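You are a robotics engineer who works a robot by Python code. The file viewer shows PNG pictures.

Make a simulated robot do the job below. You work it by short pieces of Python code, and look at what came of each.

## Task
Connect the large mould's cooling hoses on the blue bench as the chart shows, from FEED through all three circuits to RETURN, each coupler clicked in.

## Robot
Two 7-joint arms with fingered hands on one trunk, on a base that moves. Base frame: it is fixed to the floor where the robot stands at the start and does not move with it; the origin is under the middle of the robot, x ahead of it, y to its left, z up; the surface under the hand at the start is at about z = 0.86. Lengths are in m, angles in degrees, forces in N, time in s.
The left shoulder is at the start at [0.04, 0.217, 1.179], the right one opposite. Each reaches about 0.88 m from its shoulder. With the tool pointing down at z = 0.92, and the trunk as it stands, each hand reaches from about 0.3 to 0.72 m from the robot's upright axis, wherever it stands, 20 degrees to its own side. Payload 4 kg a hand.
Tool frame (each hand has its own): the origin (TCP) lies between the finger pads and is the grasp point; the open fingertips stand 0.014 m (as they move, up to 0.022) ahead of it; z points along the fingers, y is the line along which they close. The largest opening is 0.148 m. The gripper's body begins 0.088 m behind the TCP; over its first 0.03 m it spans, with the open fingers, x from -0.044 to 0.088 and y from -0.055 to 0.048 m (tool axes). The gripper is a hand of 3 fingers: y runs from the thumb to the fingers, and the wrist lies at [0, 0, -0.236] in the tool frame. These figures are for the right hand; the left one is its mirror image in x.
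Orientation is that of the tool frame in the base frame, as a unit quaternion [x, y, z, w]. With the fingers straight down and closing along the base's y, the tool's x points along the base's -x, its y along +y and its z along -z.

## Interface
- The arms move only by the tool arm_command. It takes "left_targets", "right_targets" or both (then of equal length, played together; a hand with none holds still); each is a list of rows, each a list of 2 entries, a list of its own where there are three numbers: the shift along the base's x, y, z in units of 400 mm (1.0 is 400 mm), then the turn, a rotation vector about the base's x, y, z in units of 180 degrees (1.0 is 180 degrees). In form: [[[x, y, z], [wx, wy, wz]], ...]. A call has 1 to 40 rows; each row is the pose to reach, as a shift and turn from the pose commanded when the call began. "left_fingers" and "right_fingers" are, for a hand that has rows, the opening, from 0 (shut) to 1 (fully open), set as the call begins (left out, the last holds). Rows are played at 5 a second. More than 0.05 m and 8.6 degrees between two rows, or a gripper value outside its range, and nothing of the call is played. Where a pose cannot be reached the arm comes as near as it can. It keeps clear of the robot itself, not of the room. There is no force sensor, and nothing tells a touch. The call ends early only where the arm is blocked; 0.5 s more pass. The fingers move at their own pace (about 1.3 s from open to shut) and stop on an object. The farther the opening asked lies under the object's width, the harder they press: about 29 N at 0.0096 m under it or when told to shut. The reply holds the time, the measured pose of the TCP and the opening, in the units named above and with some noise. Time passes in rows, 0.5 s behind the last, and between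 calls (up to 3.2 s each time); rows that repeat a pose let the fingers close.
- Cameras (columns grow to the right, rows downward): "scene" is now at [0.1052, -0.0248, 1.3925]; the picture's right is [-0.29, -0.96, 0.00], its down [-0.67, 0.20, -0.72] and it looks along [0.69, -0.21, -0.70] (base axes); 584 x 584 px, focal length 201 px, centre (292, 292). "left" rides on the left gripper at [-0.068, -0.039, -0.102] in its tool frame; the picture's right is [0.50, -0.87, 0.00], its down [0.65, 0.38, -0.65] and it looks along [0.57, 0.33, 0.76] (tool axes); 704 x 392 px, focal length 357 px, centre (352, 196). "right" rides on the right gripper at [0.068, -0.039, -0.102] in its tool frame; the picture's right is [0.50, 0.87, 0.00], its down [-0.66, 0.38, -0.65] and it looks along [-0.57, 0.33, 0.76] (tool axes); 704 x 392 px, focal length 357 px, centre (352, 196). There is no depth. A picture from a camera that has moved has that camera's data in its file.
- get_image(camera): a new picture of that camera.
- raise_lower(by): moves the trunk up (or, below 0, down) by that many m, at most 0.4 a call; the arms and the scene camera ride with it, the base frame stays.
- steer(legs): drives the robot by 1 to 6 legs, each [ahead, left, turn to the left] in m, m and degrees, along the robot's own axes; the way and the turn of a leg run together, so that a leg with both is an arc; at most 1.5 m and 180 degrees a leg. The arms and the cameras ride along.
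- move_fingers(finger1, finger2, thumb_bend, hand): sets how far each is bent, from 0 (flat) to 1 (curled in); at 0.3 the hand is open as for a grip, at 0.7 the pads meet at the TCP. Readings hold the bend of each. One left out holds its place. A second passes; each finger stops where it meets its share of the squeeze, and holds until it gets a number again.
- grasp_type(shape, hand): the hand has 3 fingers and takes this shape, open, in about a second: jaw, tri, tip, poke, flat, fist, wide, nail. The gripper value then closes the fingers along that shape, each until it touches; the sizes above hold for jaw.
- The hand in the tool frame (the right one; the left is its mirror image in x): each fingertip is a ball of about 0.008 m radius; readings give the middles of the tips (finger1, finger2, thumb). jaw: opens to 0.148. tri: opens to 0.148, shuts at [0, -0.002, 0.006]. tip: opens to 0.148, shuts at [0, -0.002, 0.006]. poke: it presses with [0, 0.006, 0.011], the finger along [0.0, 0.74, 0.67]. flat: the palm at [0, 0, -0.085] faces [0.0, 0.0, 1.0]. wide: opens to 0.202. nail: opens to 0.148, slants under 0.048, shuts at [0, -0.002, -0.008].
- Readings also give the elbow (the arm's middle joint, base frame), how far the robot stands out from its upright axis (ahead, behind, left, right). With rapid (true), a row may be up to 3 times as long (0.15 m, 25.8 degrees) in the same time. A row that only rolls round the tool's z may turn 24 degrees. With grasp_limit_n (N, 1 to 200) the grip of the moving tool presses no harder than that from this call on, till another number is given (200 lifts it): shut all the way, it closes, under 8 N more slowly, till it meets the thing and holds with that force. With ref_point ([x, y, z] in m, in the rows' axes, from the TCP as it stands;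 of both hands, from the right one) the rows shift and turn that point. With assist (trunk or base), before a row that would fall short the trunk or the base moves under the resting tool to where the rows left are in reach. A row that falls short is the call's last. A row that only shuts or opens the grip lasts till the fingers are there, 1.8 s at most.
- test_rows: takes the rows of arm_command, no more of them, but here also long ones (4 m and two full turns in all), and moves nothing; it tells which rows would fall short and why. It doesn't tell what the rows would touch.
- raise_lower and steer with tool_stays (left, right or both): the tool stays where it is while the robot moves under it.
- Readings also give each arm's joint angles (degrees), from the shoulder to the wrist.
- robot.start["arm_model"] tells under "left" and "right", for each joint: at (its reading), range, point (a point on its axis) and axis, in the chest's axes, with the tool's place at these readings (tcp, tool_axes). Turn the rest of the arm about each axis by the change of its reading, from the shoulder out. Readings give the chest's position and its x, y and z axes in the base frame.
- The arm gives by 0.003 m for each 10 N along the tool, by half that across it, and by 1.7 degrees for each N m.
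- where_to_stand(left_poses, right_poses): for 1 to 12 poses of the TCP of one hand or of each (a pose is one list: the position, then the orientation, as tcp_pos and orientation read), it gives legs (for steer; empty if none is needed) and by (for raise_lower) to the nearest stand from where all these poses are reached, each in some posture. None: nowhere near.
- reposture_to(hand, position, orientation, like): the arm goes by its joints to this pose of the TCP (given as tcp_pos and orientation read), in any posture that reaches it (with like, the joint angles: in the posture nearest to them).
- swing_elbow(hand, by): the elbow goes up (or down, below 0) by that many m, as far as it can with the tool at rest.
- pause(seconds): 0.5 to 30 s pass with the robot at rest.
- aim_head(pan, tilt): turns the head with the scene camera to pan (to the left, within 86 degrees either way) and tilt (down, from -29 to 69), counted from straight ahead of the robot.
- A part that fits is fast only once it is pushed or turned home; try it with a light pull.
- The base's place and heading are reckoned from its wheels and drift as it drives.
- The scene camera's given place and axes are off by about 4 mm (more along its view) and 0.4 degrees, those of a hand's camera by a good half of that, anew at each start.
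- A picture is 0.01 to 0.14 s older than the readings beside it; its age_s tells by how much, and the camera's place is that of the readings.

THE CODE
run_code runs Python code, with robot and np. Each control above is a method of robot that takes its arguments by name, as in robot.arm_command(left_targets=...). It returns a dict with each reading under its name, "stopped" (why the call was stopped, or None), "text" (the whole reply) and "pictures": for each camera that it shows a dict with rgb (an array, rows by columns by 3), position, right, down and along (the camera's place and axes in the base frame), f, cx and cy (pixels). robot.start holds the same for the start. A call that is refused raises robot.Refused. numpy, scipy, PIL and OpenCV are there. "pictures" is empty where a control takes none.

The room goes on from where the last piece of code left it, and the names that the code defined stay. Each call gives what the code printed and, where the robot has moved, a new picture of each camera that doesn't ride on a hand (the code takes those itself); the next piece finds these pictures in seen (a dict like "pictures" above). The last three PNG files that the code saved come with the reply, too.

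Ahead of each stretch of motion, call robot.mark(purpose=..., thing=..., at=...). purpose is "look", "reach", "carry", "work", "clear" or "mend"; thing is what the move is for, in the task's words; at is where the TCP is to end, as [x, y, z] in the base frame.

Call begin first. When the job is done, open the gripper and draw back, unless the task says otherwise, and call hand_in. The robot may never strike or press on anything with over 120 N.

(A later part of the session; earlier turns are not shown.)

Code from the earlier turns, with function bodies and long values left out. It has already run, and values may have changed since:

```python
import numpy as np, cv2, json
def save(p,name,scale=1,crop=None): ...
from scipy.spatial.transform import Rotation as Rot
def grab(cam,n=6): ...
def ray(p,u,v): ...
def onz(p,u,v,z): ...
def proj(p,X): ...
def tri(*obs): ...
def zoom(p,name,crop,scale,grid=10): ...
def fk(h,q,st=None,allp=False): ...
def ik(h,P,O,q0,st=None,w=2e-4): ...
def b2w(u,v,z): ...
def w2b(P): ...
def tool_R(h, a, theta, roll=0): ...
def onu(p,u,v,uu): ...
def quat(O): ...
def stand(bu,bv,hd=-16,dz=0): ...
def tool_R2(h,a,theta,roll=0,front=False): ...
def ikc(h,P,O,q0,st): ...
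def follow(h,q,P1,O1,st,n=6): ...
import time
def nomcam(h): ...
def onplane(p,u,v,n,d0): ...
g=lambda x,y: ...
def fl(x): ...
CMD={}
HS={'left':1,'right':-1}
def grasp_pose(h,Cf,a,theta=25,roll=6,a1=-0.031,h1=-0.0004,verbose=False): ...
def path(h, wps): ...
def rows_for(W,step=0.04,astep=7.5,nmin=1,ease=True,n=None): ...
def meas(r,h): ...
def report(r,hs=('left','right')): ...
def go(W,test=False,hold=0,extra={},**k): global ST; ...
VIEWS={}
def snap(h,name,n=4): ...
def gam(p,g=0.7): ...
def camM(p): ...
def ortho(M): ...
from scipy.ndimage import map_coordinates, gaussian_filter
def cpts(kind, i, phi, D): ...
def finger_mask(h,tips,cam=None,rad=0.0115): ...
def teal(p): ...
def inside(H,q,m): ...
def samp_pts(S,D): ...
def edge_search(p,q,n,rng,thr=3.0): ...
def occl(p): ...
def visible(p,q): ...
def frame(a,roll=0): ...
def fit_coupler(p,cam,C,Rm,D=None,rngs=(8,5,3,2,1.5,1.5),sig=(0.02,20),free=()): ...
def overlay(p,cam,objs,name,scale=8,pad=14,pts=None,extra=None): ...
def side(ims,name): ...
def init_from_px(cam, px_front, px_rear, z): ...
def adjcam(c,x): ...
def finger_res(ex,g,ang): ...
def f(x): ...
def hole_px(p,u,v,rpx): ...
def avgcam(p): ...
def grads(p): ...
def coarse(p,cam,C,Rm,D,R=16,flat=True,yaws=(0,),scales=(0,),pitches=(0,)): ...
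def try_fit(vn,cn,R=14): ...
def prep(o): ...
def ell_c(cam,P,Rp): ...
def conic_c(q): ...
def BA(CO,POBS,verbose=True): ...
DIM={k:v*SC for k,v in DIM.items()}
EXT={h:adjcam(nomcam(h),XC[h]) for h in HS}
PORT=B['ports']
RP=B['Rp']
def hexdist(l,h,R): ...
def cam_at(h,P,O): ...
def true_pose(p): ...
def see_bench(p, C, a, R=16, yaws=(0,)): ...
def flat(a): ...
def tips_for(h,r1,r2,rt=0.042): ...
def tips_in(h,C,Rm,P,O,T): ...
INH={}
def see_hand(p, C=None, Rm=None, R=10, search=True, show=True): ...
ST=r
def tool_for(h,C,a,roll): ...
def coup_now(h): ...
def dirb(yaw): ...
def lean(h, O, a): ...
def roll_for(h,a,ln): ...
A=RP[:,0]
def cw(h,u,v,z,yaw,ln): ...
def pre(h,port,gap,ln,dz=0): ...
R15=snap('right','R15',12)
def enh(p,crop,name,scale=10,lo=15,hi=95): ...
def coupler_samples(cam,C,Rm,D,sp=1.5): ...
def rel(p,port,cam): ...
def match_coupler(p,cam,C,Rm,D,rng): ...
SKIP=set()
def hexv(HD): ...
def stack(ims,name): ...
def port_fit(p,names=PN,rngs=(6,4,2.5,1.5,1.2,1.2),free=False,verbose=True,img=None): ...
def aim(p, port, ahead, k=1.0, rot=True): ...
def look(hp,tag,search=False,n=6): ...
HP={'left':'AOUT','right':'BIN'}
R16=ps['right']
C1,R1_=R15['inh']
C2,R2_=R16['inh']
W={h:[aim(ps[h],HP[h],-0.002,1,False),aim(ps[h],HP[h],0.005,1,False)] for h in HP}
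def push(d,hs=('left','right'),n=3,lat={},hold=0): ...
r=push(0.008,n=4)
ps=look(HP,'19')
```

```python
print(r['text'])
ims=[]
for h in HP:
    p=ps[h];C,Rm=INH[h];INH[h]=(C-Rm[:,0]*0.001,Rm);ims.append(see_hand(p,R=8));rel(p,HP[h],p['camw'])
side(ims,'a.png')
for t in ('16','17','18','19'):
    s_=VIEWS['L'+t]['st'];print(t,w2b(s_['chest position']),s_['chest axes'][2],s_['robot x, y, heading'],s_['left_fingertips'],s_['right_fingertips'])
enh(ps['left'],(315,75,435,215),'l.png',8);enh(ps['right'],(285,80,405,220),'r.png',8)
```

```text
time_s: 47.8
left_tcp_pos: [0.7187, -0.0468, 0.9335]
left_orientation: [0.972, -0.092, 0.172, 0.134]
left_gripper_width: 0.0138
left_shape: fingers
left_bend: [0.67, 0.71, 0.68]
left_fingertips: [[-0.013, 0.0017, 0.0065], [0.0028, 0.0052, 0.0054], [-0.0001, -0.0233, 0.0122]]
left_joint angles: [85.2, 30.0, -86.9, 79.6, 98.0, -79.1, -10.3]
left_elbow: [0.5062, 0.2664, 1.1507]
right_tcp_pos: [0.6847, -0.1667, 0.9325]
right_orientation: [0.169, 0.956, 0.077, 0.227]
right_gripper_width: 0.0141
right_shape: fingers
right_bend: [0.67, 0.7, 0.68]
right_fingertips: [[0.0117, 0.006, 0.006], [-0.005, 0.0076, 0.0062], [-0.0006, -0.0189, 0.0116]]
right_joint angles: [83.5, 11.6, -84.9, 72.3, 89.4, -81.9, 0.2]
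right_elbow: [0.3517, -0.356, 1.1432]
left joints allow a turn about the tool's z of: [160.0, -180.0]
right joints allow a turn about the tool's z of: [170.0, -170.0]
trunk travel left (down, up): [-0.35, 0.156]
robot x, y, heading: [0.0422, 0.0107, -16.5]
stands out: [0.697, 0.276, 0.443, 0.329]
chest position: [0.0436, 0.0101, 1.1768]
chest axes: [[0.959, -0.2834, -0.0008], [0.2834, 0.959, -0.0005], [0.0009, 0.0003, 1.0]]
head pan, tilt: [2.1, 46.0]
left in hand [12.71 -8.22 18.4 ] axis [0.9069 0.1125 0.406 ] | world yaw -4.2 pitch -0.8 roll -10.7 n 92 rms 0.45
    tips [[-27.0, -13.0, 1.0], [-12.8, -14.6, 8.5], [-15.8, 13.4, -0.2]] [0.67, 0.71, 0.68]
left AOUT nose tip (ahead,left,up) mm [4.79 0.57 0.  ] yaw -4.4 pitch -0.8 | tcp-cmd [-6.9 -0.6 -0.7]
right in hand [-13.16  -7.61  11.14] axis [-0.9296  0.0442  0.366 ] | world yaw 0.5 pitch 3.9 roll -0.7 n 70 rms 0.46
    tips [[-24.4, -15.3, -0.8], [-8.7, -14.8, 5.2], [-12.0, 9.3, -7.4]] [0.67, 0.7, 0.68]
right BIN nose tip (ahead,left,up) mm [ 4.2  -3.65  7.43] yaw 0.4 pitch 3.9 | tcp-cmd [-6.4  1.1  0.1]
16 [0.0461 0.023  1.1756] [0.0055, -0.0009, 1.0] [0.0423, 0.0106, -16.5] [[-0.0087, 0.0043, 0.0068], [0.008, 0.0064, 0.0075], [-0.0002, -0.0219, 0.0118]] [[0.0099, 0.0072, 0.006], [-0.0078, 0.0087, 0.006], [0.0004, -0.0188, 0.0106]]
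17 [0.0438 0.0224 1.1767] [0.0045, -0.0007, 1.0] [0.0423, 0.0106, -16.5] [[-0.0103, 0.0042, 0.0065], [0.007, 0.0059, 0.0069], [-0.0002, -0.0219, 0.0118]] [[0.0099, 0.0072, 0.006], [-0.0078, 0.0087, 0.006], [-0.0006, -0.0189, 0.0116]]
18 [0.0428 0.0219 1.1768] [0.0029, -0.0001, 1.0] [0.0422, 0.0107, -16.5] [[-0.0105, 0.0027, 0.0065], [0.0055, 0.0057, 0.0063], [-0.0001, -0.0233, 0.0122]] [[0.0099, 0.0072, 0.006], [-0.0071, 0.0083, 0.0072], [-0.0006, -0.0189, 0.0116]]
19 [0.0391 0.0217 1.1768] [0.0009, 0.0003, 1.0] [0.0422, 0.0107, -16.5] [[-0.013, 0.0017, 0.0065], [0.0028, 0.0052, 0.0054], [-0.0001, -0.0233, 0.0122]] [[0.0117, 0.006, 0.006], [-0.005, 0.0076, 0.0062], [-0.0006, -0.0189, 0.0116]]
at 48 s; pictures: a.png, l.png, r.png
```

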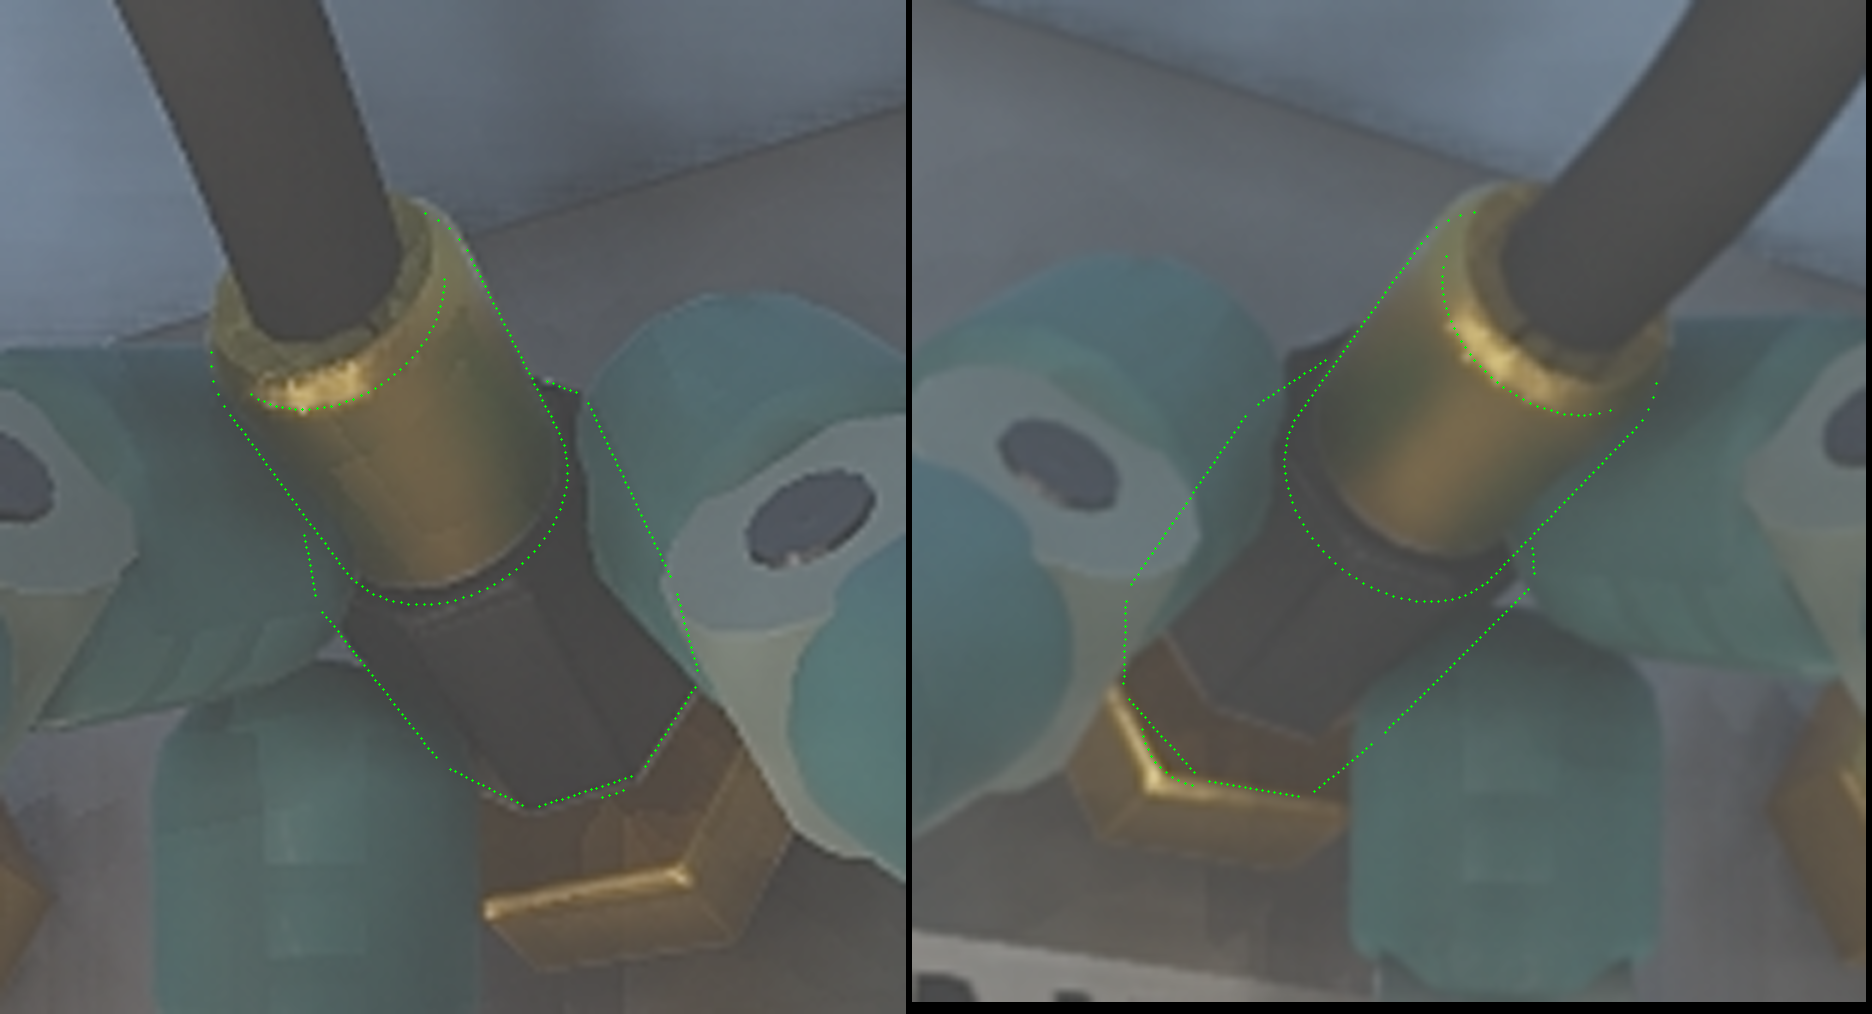

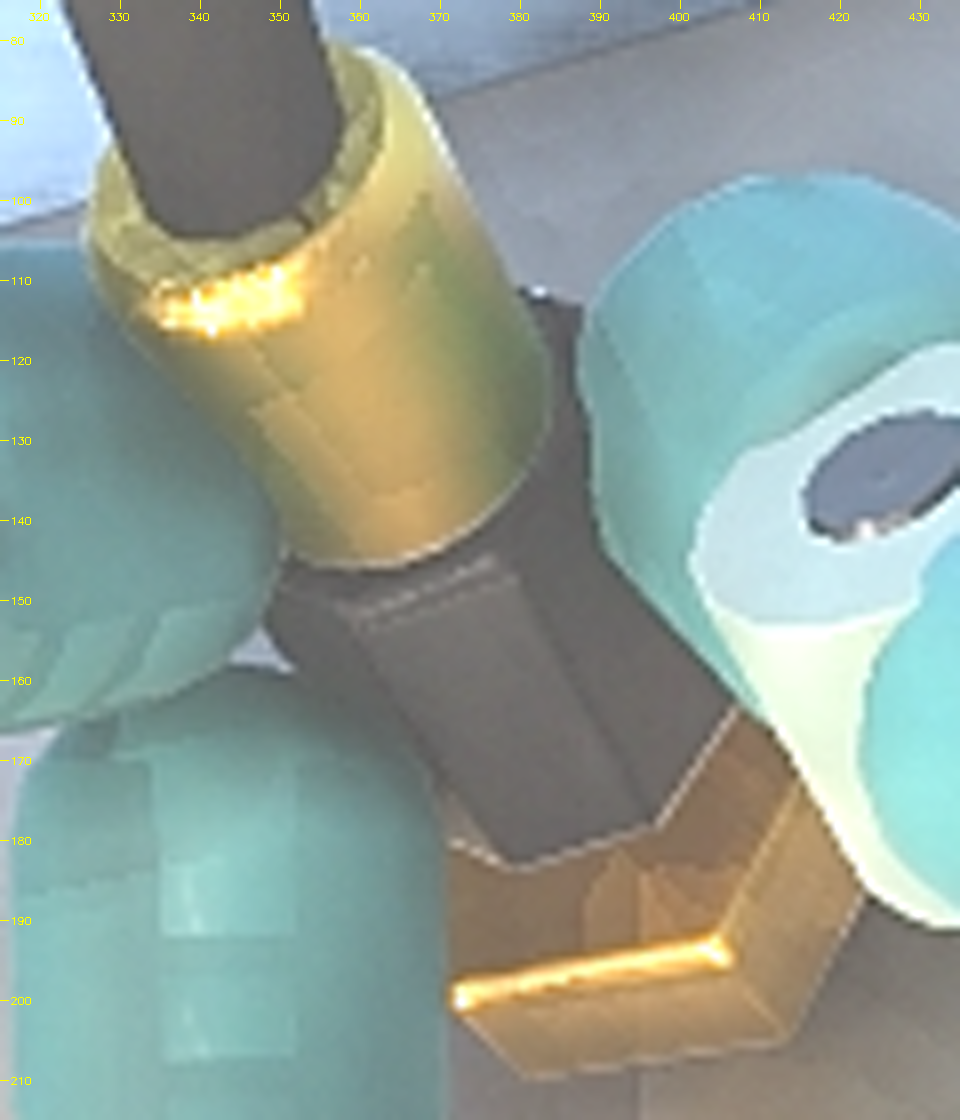

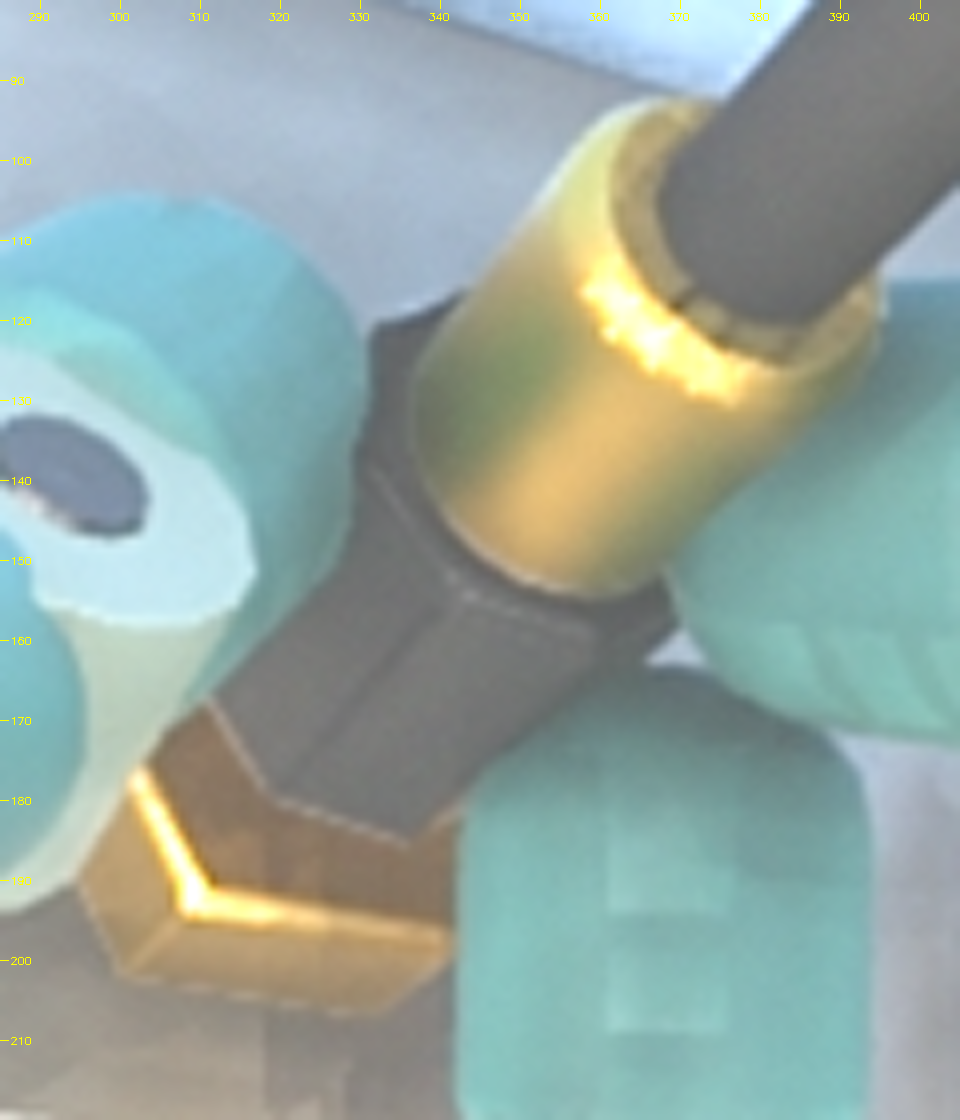

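```python
def score(p,cam,C,Rm):
    S=coupler_samples(cam,C,Rm,DIM,sp=2.0);S=S[S[:,0]!='n'];q=S[:,8:10].astype(float);n=S[:,6:8].astype(float);v=visible(p,q);g=grads(p)
    G=np.sqrt(sum((map_coordinates(a,[q[:,1]-.5,q[:,0]-.5],order=1)*n[:,0]+map_coordinates(b,[q[:,1]-.5,q[:,0]-.5],order=1)*n[:,1])**2 for a,b in g))
    return np.where(v,np.minimum(G,5),1.5).mean()
def see_in_port(p,port,roll=None,cam=None,gaps=np.arange(-1,11,0.7),angs=(-6,-4,-2,0,2,4,6),rolls=None):
    h=p['cam'];cam=cam or p['camw'];M=camM(cam)@camM(EXT[h]).T;P=cam['position']-M@EXT[h]['position']
    if roll is None: roll=np.degrees(np.arcsin((M@INH[h][1][:,1])[2]))
    c=[]
    for g_ in gaps:
        for yw in angs:
            for pt in angs[1:-1]:
              for ro in (rolls or [roll]):
                Rm=RP@Rot.from_euler('ZYX',[yw,pt,ro],degrees=True).as_matrix();C=PORT[port]-Rm[:,0]*g_*1e-3;c.append((score(p,cam,C,Rm),C,Rm))
    c.sort(key=lambda t:-t[0]);SKIP.add('no');out=[]
    for s_,C,Rm in c[:4]:
        C,Rm,D,I=fit_coupler(p,cam,C,Rm,rngs=(2,1.5,1.2),sig=([0.003,0.0005,0.0005],[5,5,5]));out.append((score(p,cam,C,Rm),C,Rm,I))
    SKIP.discard('no');s_,C,Rm,I=max(out,key=lambda t:t[0]);d=RP.T@(C-PORT[port])*1e3;ar=RP.T@Rm[:,0]
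    print(h,port,'sleeve front (ahead,left,up) mm',d.round(2),'yaw %.1f pitch %.1f roll %.1f'%(np.degrees(np.arctan2(ar[1],ar[0])),np.degrees(np.arcsin(ar[2])),np.degrees(np.arcsin(Rm[2,1]))),'score',round(s_,2),'rms',round(I['rms'],2),I['n'])
    p['inh_port']=(M.T@(C-P),M.T@Rm)
    return overlay(p,cam,[(C,Rm,DIM)],None,6,pad=35)
t0=time.time()
for t in ('17','18','19'):
    ims=[see_in_port(VIEWS[h[0].upper()+t],HP[h],roll=-10*HS[h]) for h in HP]
side(ims,'a.png');print(time.time()-t0)
for h in HP:
    INH[h]=ps[h]['inh']=ps[h]['inh_port'];print(h,tips_in(h,*INH[h],np.zeros(3),np.eye(3),ST[h+'_fingertips']))
```

```text
left AOUT sleeve front (ahead,left,up) mm [-8.8   0.03  0.37] yaw -1.7 pitch 1.1 roll -10.5 score 3.36 rms 0.33 102
right BIN sleeve front (ahead,left,up) mm [-4.89 -0.53 -0.54] yaw -2.7 pitch 1.8 roll 4.7 score 3.26 rms 0.33 91
left AOUT sleeve front (ahead,left,up) mm [-5.29  0.4   0.43] yaw -2.7 pitch 1.3 roll -10.4 score 3.5 rms 0.29 105
right BIN sleeve front (ahead,left,up) mm [-3.94 -0.13  0.37] yaw 0.3 pitch 0.1 roll 9.4 score 3.27 rms 0.3 94
left AOUT sleeve front (ahead,left,up) mm [-4.52  0.53 -0.02] yaw -3.6 pitch 3.9 roll -10.4 score 3.43 rms 0.31 102
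right BIN sleeve front (ahead,left,up) mm [-3.4  -0.14 -0.04] yaw 1.0 pitch 1.5 roll 8.9 score 3.29 rms 0.29 100
40.23234462738037
left [[-28.8, -12.3, 3.7], [-13.9, -13.9, 10.0], [-17.8, 14.1, 1.5]]
right [[-27.7, -12.7, 2.9], [-12.3, -13.1, 9.5], [-15.3, 12.8, 1.0]]
at 48 s; pictures: a.png
```

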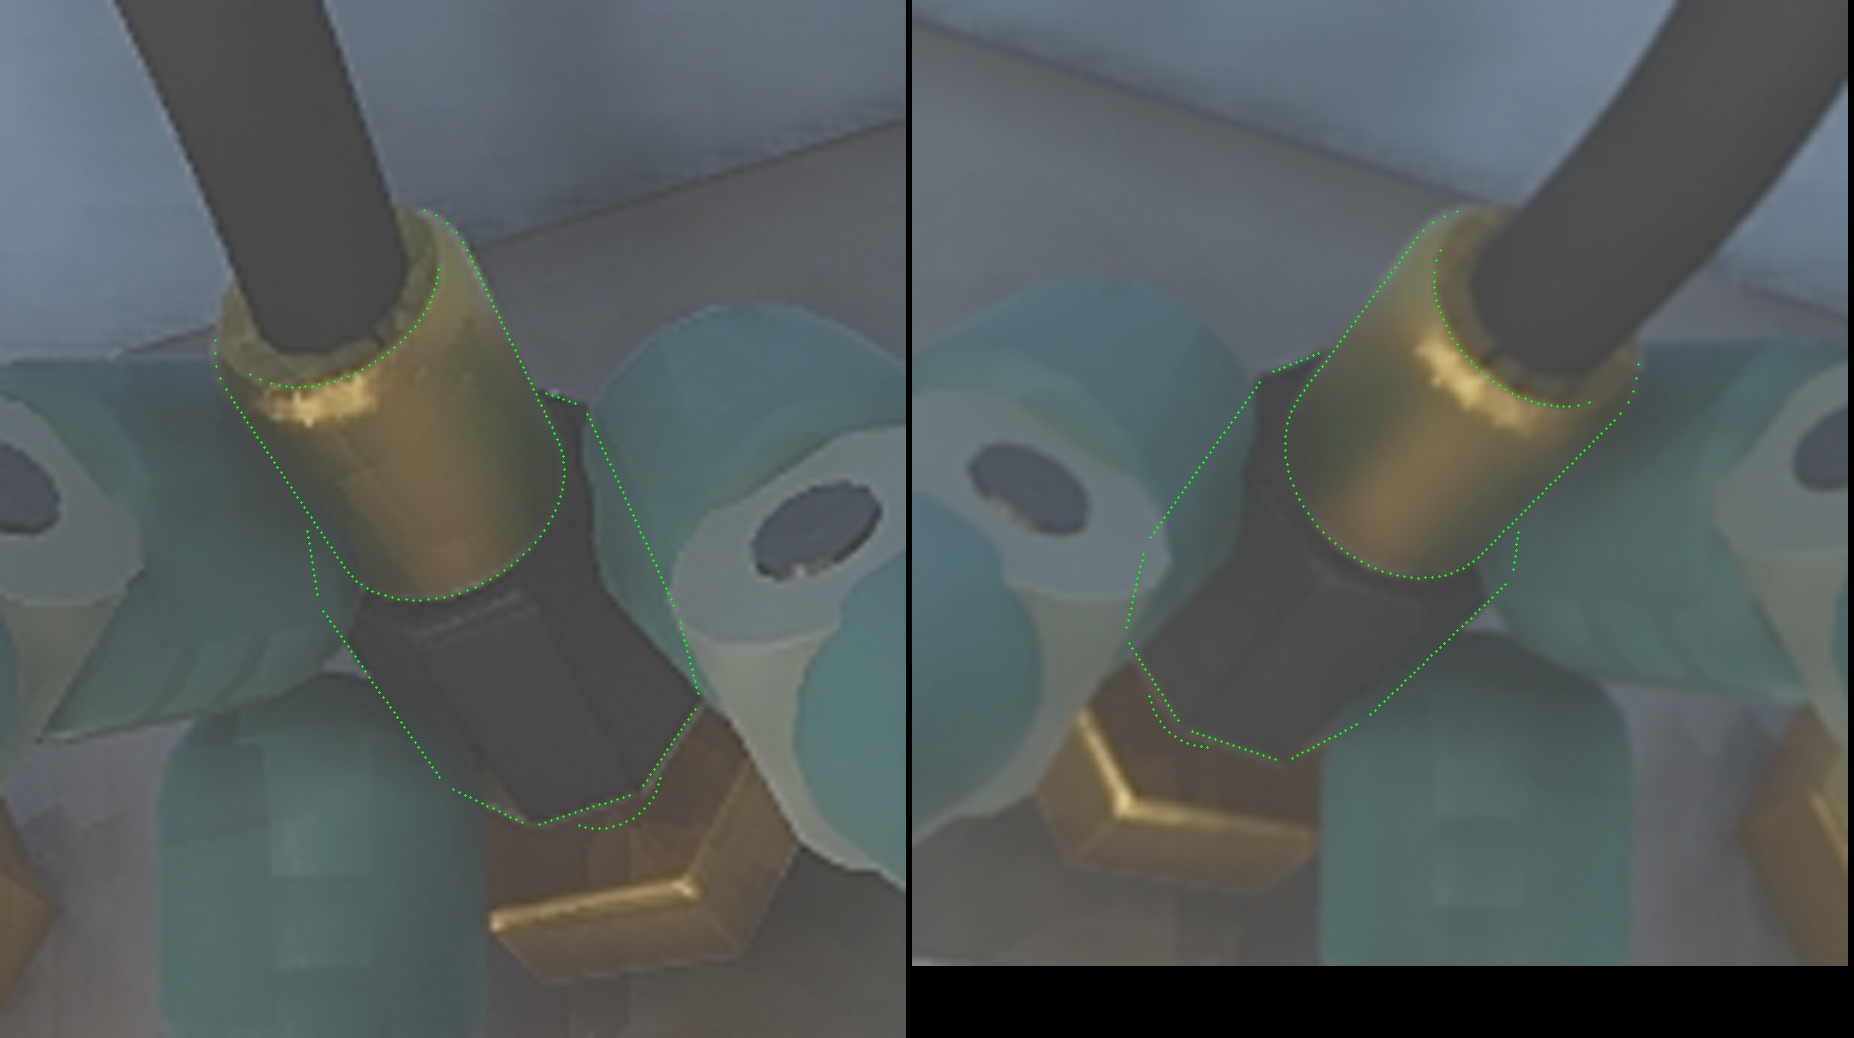

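```python
def look2(hp,tag,n=6,gaps=np.arange(-1,11,0.8)):
    ims=[];ps={}
    for h,port in hp.items():
        p=snap(h,h[0].upper()+tag,n);p['inh']=INH[h];cam=port_fit(p,verbose=False)
        ims.append(see_in_port(p,port,gaps=gaps,angs=(-5,-2.5,0,2.5,5)));INH[h]=p['inh']=p['inh_port'];ps[h]=p
        M=camM(cam)@camM(EXT[h]).T;P=cam['position']-M@EXT[h]['position']
        print('    tcp-cmd',(RP.T@(P-p['cmd'][0])*1e3).round(1),'in hand',(INH[h][0]*1e3).round(1),'tips',tips_in(h,*INH[h],np.zeros(3),np.eye(3),ST[h+'_fingertips']))
    print('chest',w2b(ST['chest position']),ST['chest axes'][2])
    side(ims,'a.png');return ps
robot.mark(purpose="work",thing="black hose coupler at A OUT, light pull",at=fl(CMD['left'][0]-A*0.015))
r=push(-0.015,('left',),n=5);report(r)
ps=look2(HP,'20')
```

```text
5 rows
left uvz [0.6949 0.1536 0.9343] err mm [-0.4 -0.2 -0.6] rot [ 0.19 -0.07 -0.17] q [86, 32, -87, 84, 96, -79, -7]
t 49.4 stopped None chest z 1.1764
left uvz [0.6949 0.1536 0.9343] err mm [-0.4 -0.2 -0.6] rot [ 0.19 -0.07 -0.17] q [86, 32, -87, 84, 96, -79, -7]
right uvz [0.7108 0.0273 0.9331] err mm [-0.6 -0.5  0.3] rot [-0.11  0.11 -0.21] q [84, 12, -85, 72, 89, -82, 1]
t 49.4 stopped None chest z 1.1764
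left AOUT sleeve front (ahead,left,up) mm [-10.43   0.66   0.13] yaw -1.2 pitch 3.2 roll -12.0 score 3.42 rms 0.38 102
    tcp-cmd [ 0.3 -0.9 -0.3] in hand [15.7 -7.9 20.5] tips [[-28.8, -12.0, 3.6], [-14.8, -13.7, 10.6], [-18.7, 14.2, 2.1]]
right BIN sleeve front (ahead,left,up) mm [-3.64 -0.76  0.21] yaw 1.1 pitch 1.4 roll 6.9 score 3.67 rms 0.3 125
    tcp-cmd [ 0.2 -0.4  0.5] in hand [-6.8 -4.8 16.8] tips [[-29.4, -12.9, -1.1], [-3.5, -13.1, 9.3], [-9.6, 13.9, 0.8]]
chest [0.044  0.0228 1.1764] [0.0049, -0.0009, 1.0]
at 49 s; pictures: scene, a.png
```

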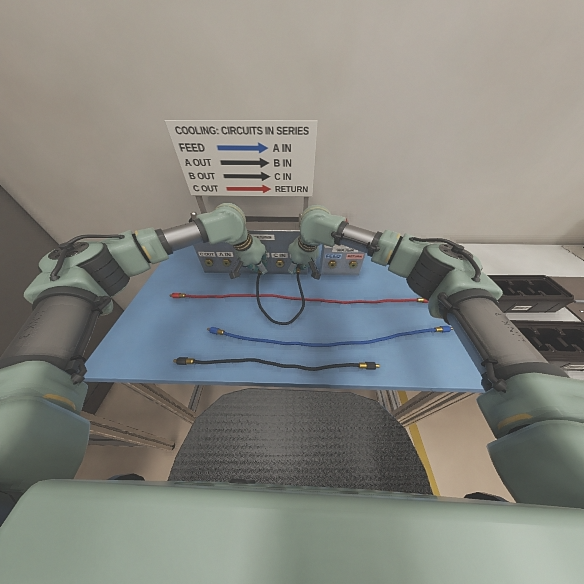

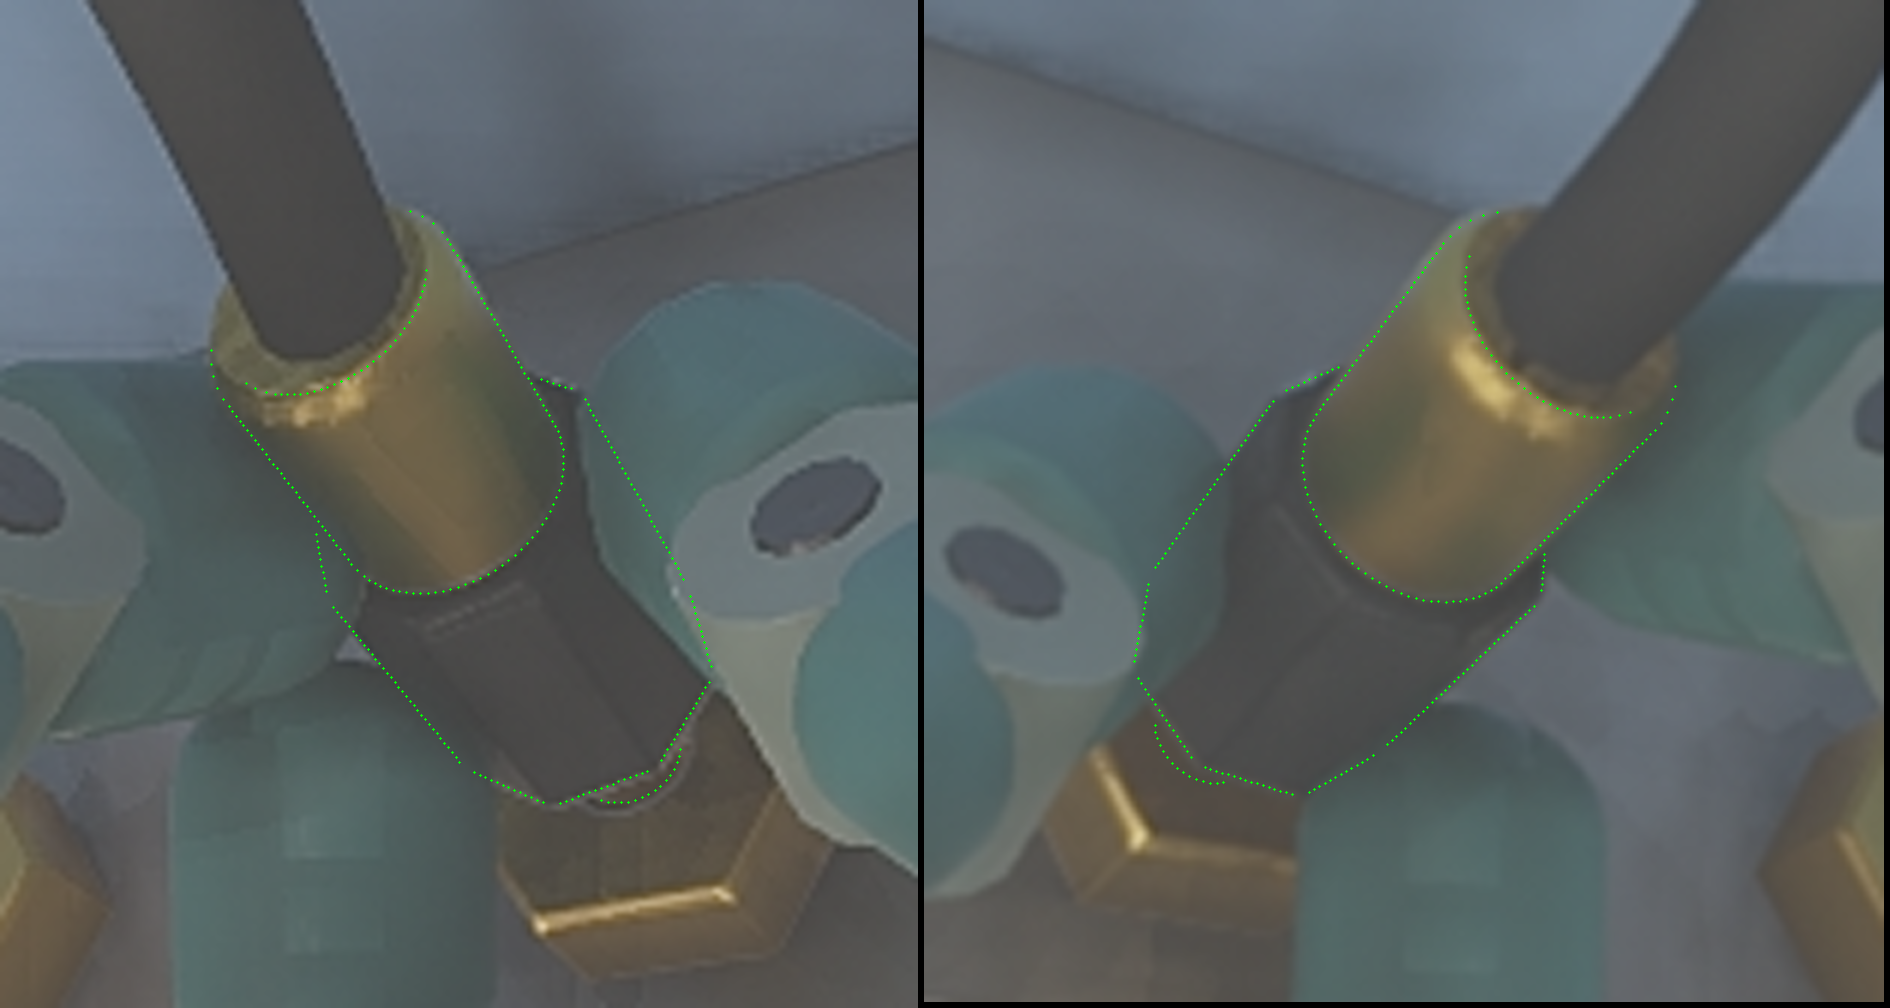

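```python
print(ST['right_fingertips'],ST['right_bend'])
robot.mark(purpose="work",thing="black hose coupler at B IN, light pull",at=fl(CMD['right'][0]-A*0.005))
r=push(-0.005,('right',),n=3);report(r);print(ST['right_fingertips'],ST['right_bend'])
ps=look2(HP,'21')
```

```text
[[0.0215, 0.0064, 0.0065], [-0.0062, 0.009, 0.0078], [0.0003, -0.019, 0.0111]] [0.62, 0.69, 0.68]
3 rows
right uvz [0.7071 0.0286 0.9319] err mm [ 0.7  0.9 -0.9] rot [-0.22 -0.05 -0.15] q [84, 12, -85, 74, 88, -82, 2]
t 50.3 stopped None chest z 1.1756
left uvz [0.6953 0.1535 0.9339] err mm [ 0.  -0.3 -1. ] rot [ 0.17  0.04 -0.18] q [86, 32, -87, 85, 96, -79, -7]
right uvz [0.7071 0.0286 0.9319] err mm [ 0.7  0.9 -0.9] rot [-0.22 -0.05 -0.15] q [84, 12, -85, 74, 88, -82, 2]
t 50.3 stopped None chest z 1.1756
[[0.0196, 0.0065, 0.007], [-0.0117, 0.005, 0.0057], [0.0003, -0.019, 0.0111]] [0.63, 0.68, 0.68]
left AOUT sleeve front (ahead,left,up) mm [-10.44   1.24   0.23] yaw -1.2 pitch 3.7 roll -12.4 score 3.45 rms 0.37 109
    tcp-cmd [ 0.5 -0.4 -0.4] in hand [15.7 -7.9 20.2] tips [[-28.6, -12.1, 3.6], [-14.5, -13.8, 10.4], [-18.6, 14.1, 2.2]]
right BIN sleeve front (ahead,left,up) mm [-5.66 -0.97  0.49] yaw 1.7 pitch 2.5 roll 9.9 score 3.62 rms 0.25 118
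    tcp-cmd [ 2.  -0.8 -0.4] in hand [-8.3 -4.3 16.4] tips [[-28.5, -12.8, -2.1], [-0.5, -8.8, 11.5], [-10.9, 14.1, 0.7]]
chest [0.0451 0.0234 1.1756] [0.0058, -0.0012, 1.0]
at 50 s; pictures: scene, a.png
```

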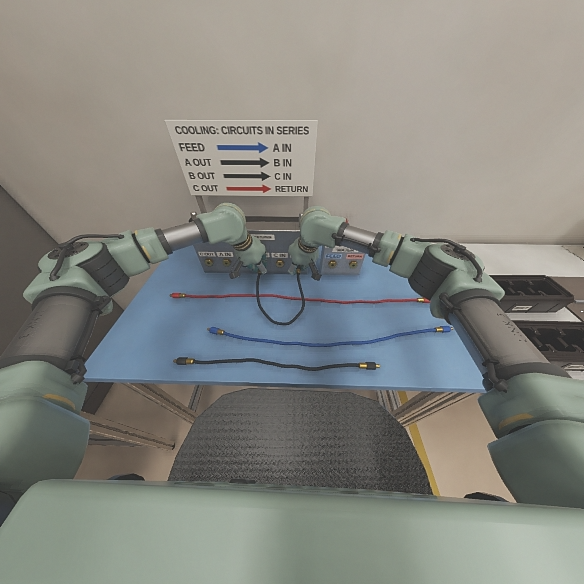

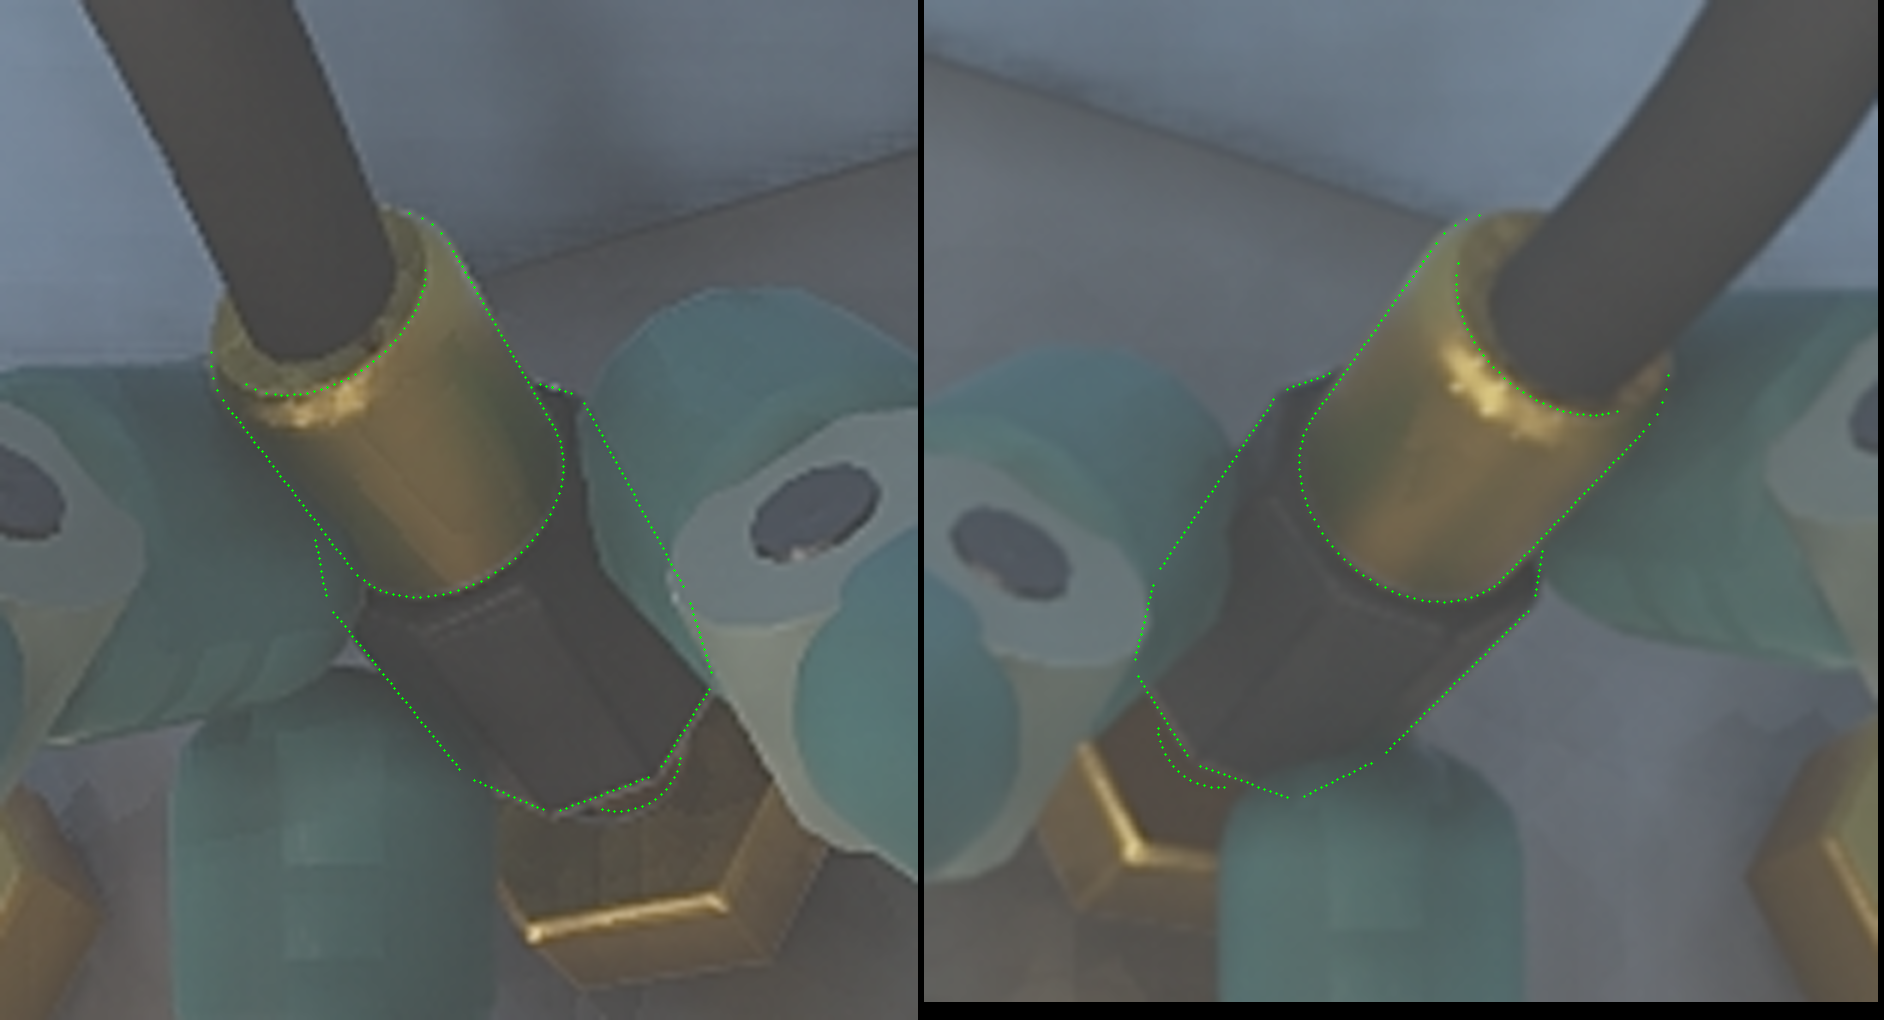

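```python
print(ST['left_fingertips'],ST['left_bend'])
robot.mark(purpose="mend",thing="black hose coupler at B IN, regrip",at=fl(CMD['right'][0]))
r=robot.move_fingers(thumb_bend=0.55,hand='right');ST=r;report(r);print(ST['right_fingertips'],ST['right_bend'])
p=snap('right','R22');p['inh']=INH['right'];port_fit(p)
im=see_in_port(p,'BIN',gaps=np.arange(0,11,1.0),angs=(-16,-12,-8,-4,0,4,8,12,16));side([im],'a.png');save(p,'r.png',2)
INH['right']=p['inh']=p['inh_port'];print(tips_in('right',*INH['right'],np.zeros(3),np.eye(3),ST['right_fingertips']))
```

```text
[[-0.0109, 0.0021, 0.0071], [0.0045, 0.0049, 0.0054], [-0.0001, -0.0233, 0.0122]] [0.68, 0.71, 0.68]
left uvz [0.6951 0.1536 0.934 ] err mm [-0.2 -0.2 -0.9] rot [ 0.17  0.04 -0.18] q [86, 32, -87, 84, 96, -79, -7]
right uvz [0.7066 0.0286 0.9342] err mm [0.2 0.8 1.4] rot [-0.26  0.19 -0.11] q [84, 12, -85, 74, 88, -82, 2]
t 51.8 stopped None chest z 1.1756
[[0.0197, -0.0125, -0.0027], [-0.0078, 0.0048, 0.006], [0.0006, -0.0445, 0.0093]] [0.71, 0.69, 0.55]
right cam shift [-0.49 -0.95  0.04  0.08 -0.    0.04 -0.04 -0.02 -0.03 -0.  ] {'CIN': (48, 82, 0.09), 'BIN': (0, 4, 0.1), 'FEED': (0, 11, 0.23)}
right BIN sleeve front (ahead,left,up) mm [-9.74  2.71 -2.21] yaw -15.8 pitch 12.3 roll 9.9 score 1.72 rms 0.43 12
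[[-24.6, 17.4, 15.2], [0.3, -5.1, 13.5], [1.9, 44.0, 3.9]]
at 52 s; pictures: scene, a.png, r.png
```

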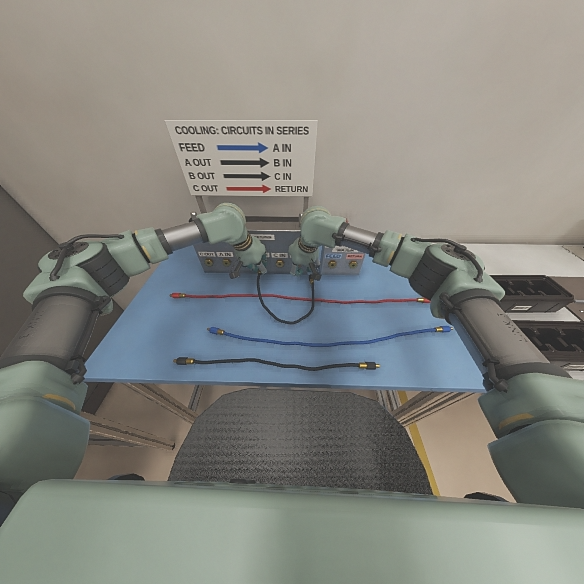

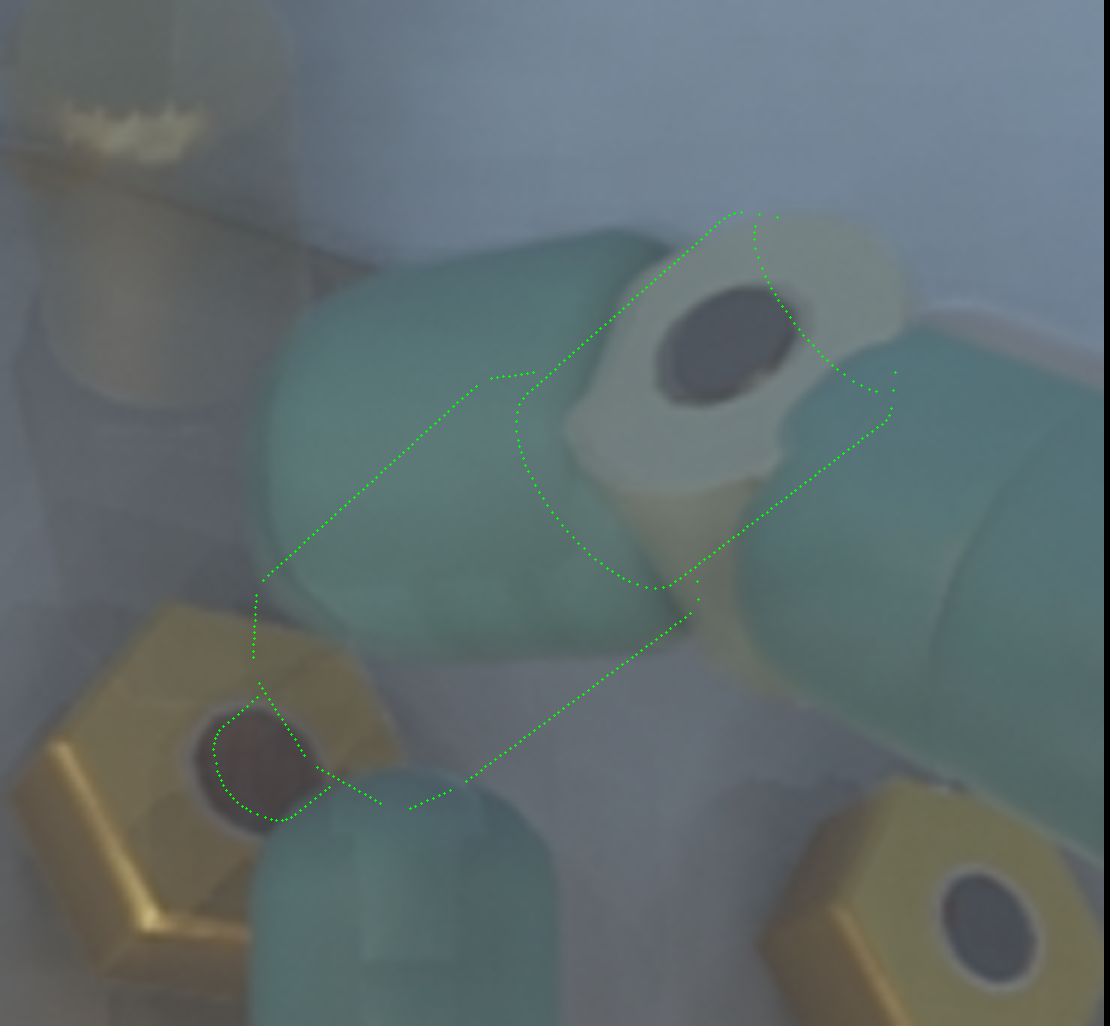

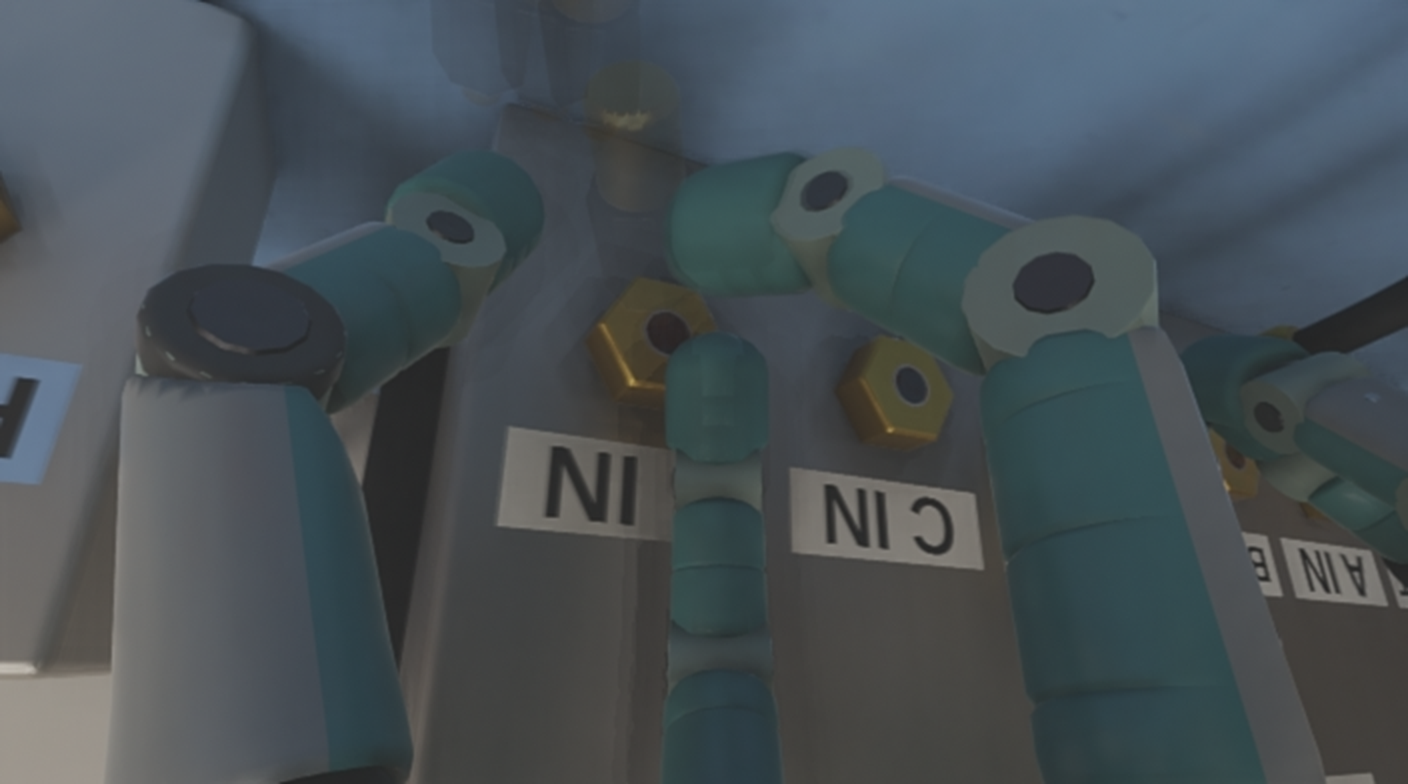

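```python
r=robot.pause(seconds=0.5);ST=r;print(r['right_fingertips'],r['right_bend'],r['left_fingertips'],r['left_bend']);report(r)
R23=snap('right','R23');L23=snap('left','L23');S23=grab('scene');S23['cam']='scene'
save(R23,'r.png',2);save(L23,'l.png',2);zoom(S23,'s.png',(200,220,380,360),7)
```

```text
[[0.0191, -0.0132, -0.0033], [-0.0078, 0.0048, 0.006], [0.0001, -0.0365, 0.0058]] [0.71, 0.69, 0.55] [[-0.0109, 0.0022, 0.007], [0.0045, 0.0049, 0.0054], [-0.0001, -0.0233, 0.0122]] [0.68, 0.71, 0.68]
left uvz [0.6952 0.1536 0.934 ] err mm [-0.1 -0.3 -0.9] rot [ 0.17  0.04 -0.18] q [86, 32, -87, 84, 96, -79, -7]
right uvz [0.7066 0.0291 0.9345] err mm [0.1 1.3 1.7] rot [-0.24  0.08 -0.12] q [84, 12, -85, 74, 89, -82, 2]
t 52.8 stopped None chest z 1.1756
at 53 s; pictures: scene, r.png, l.png, s.png
```

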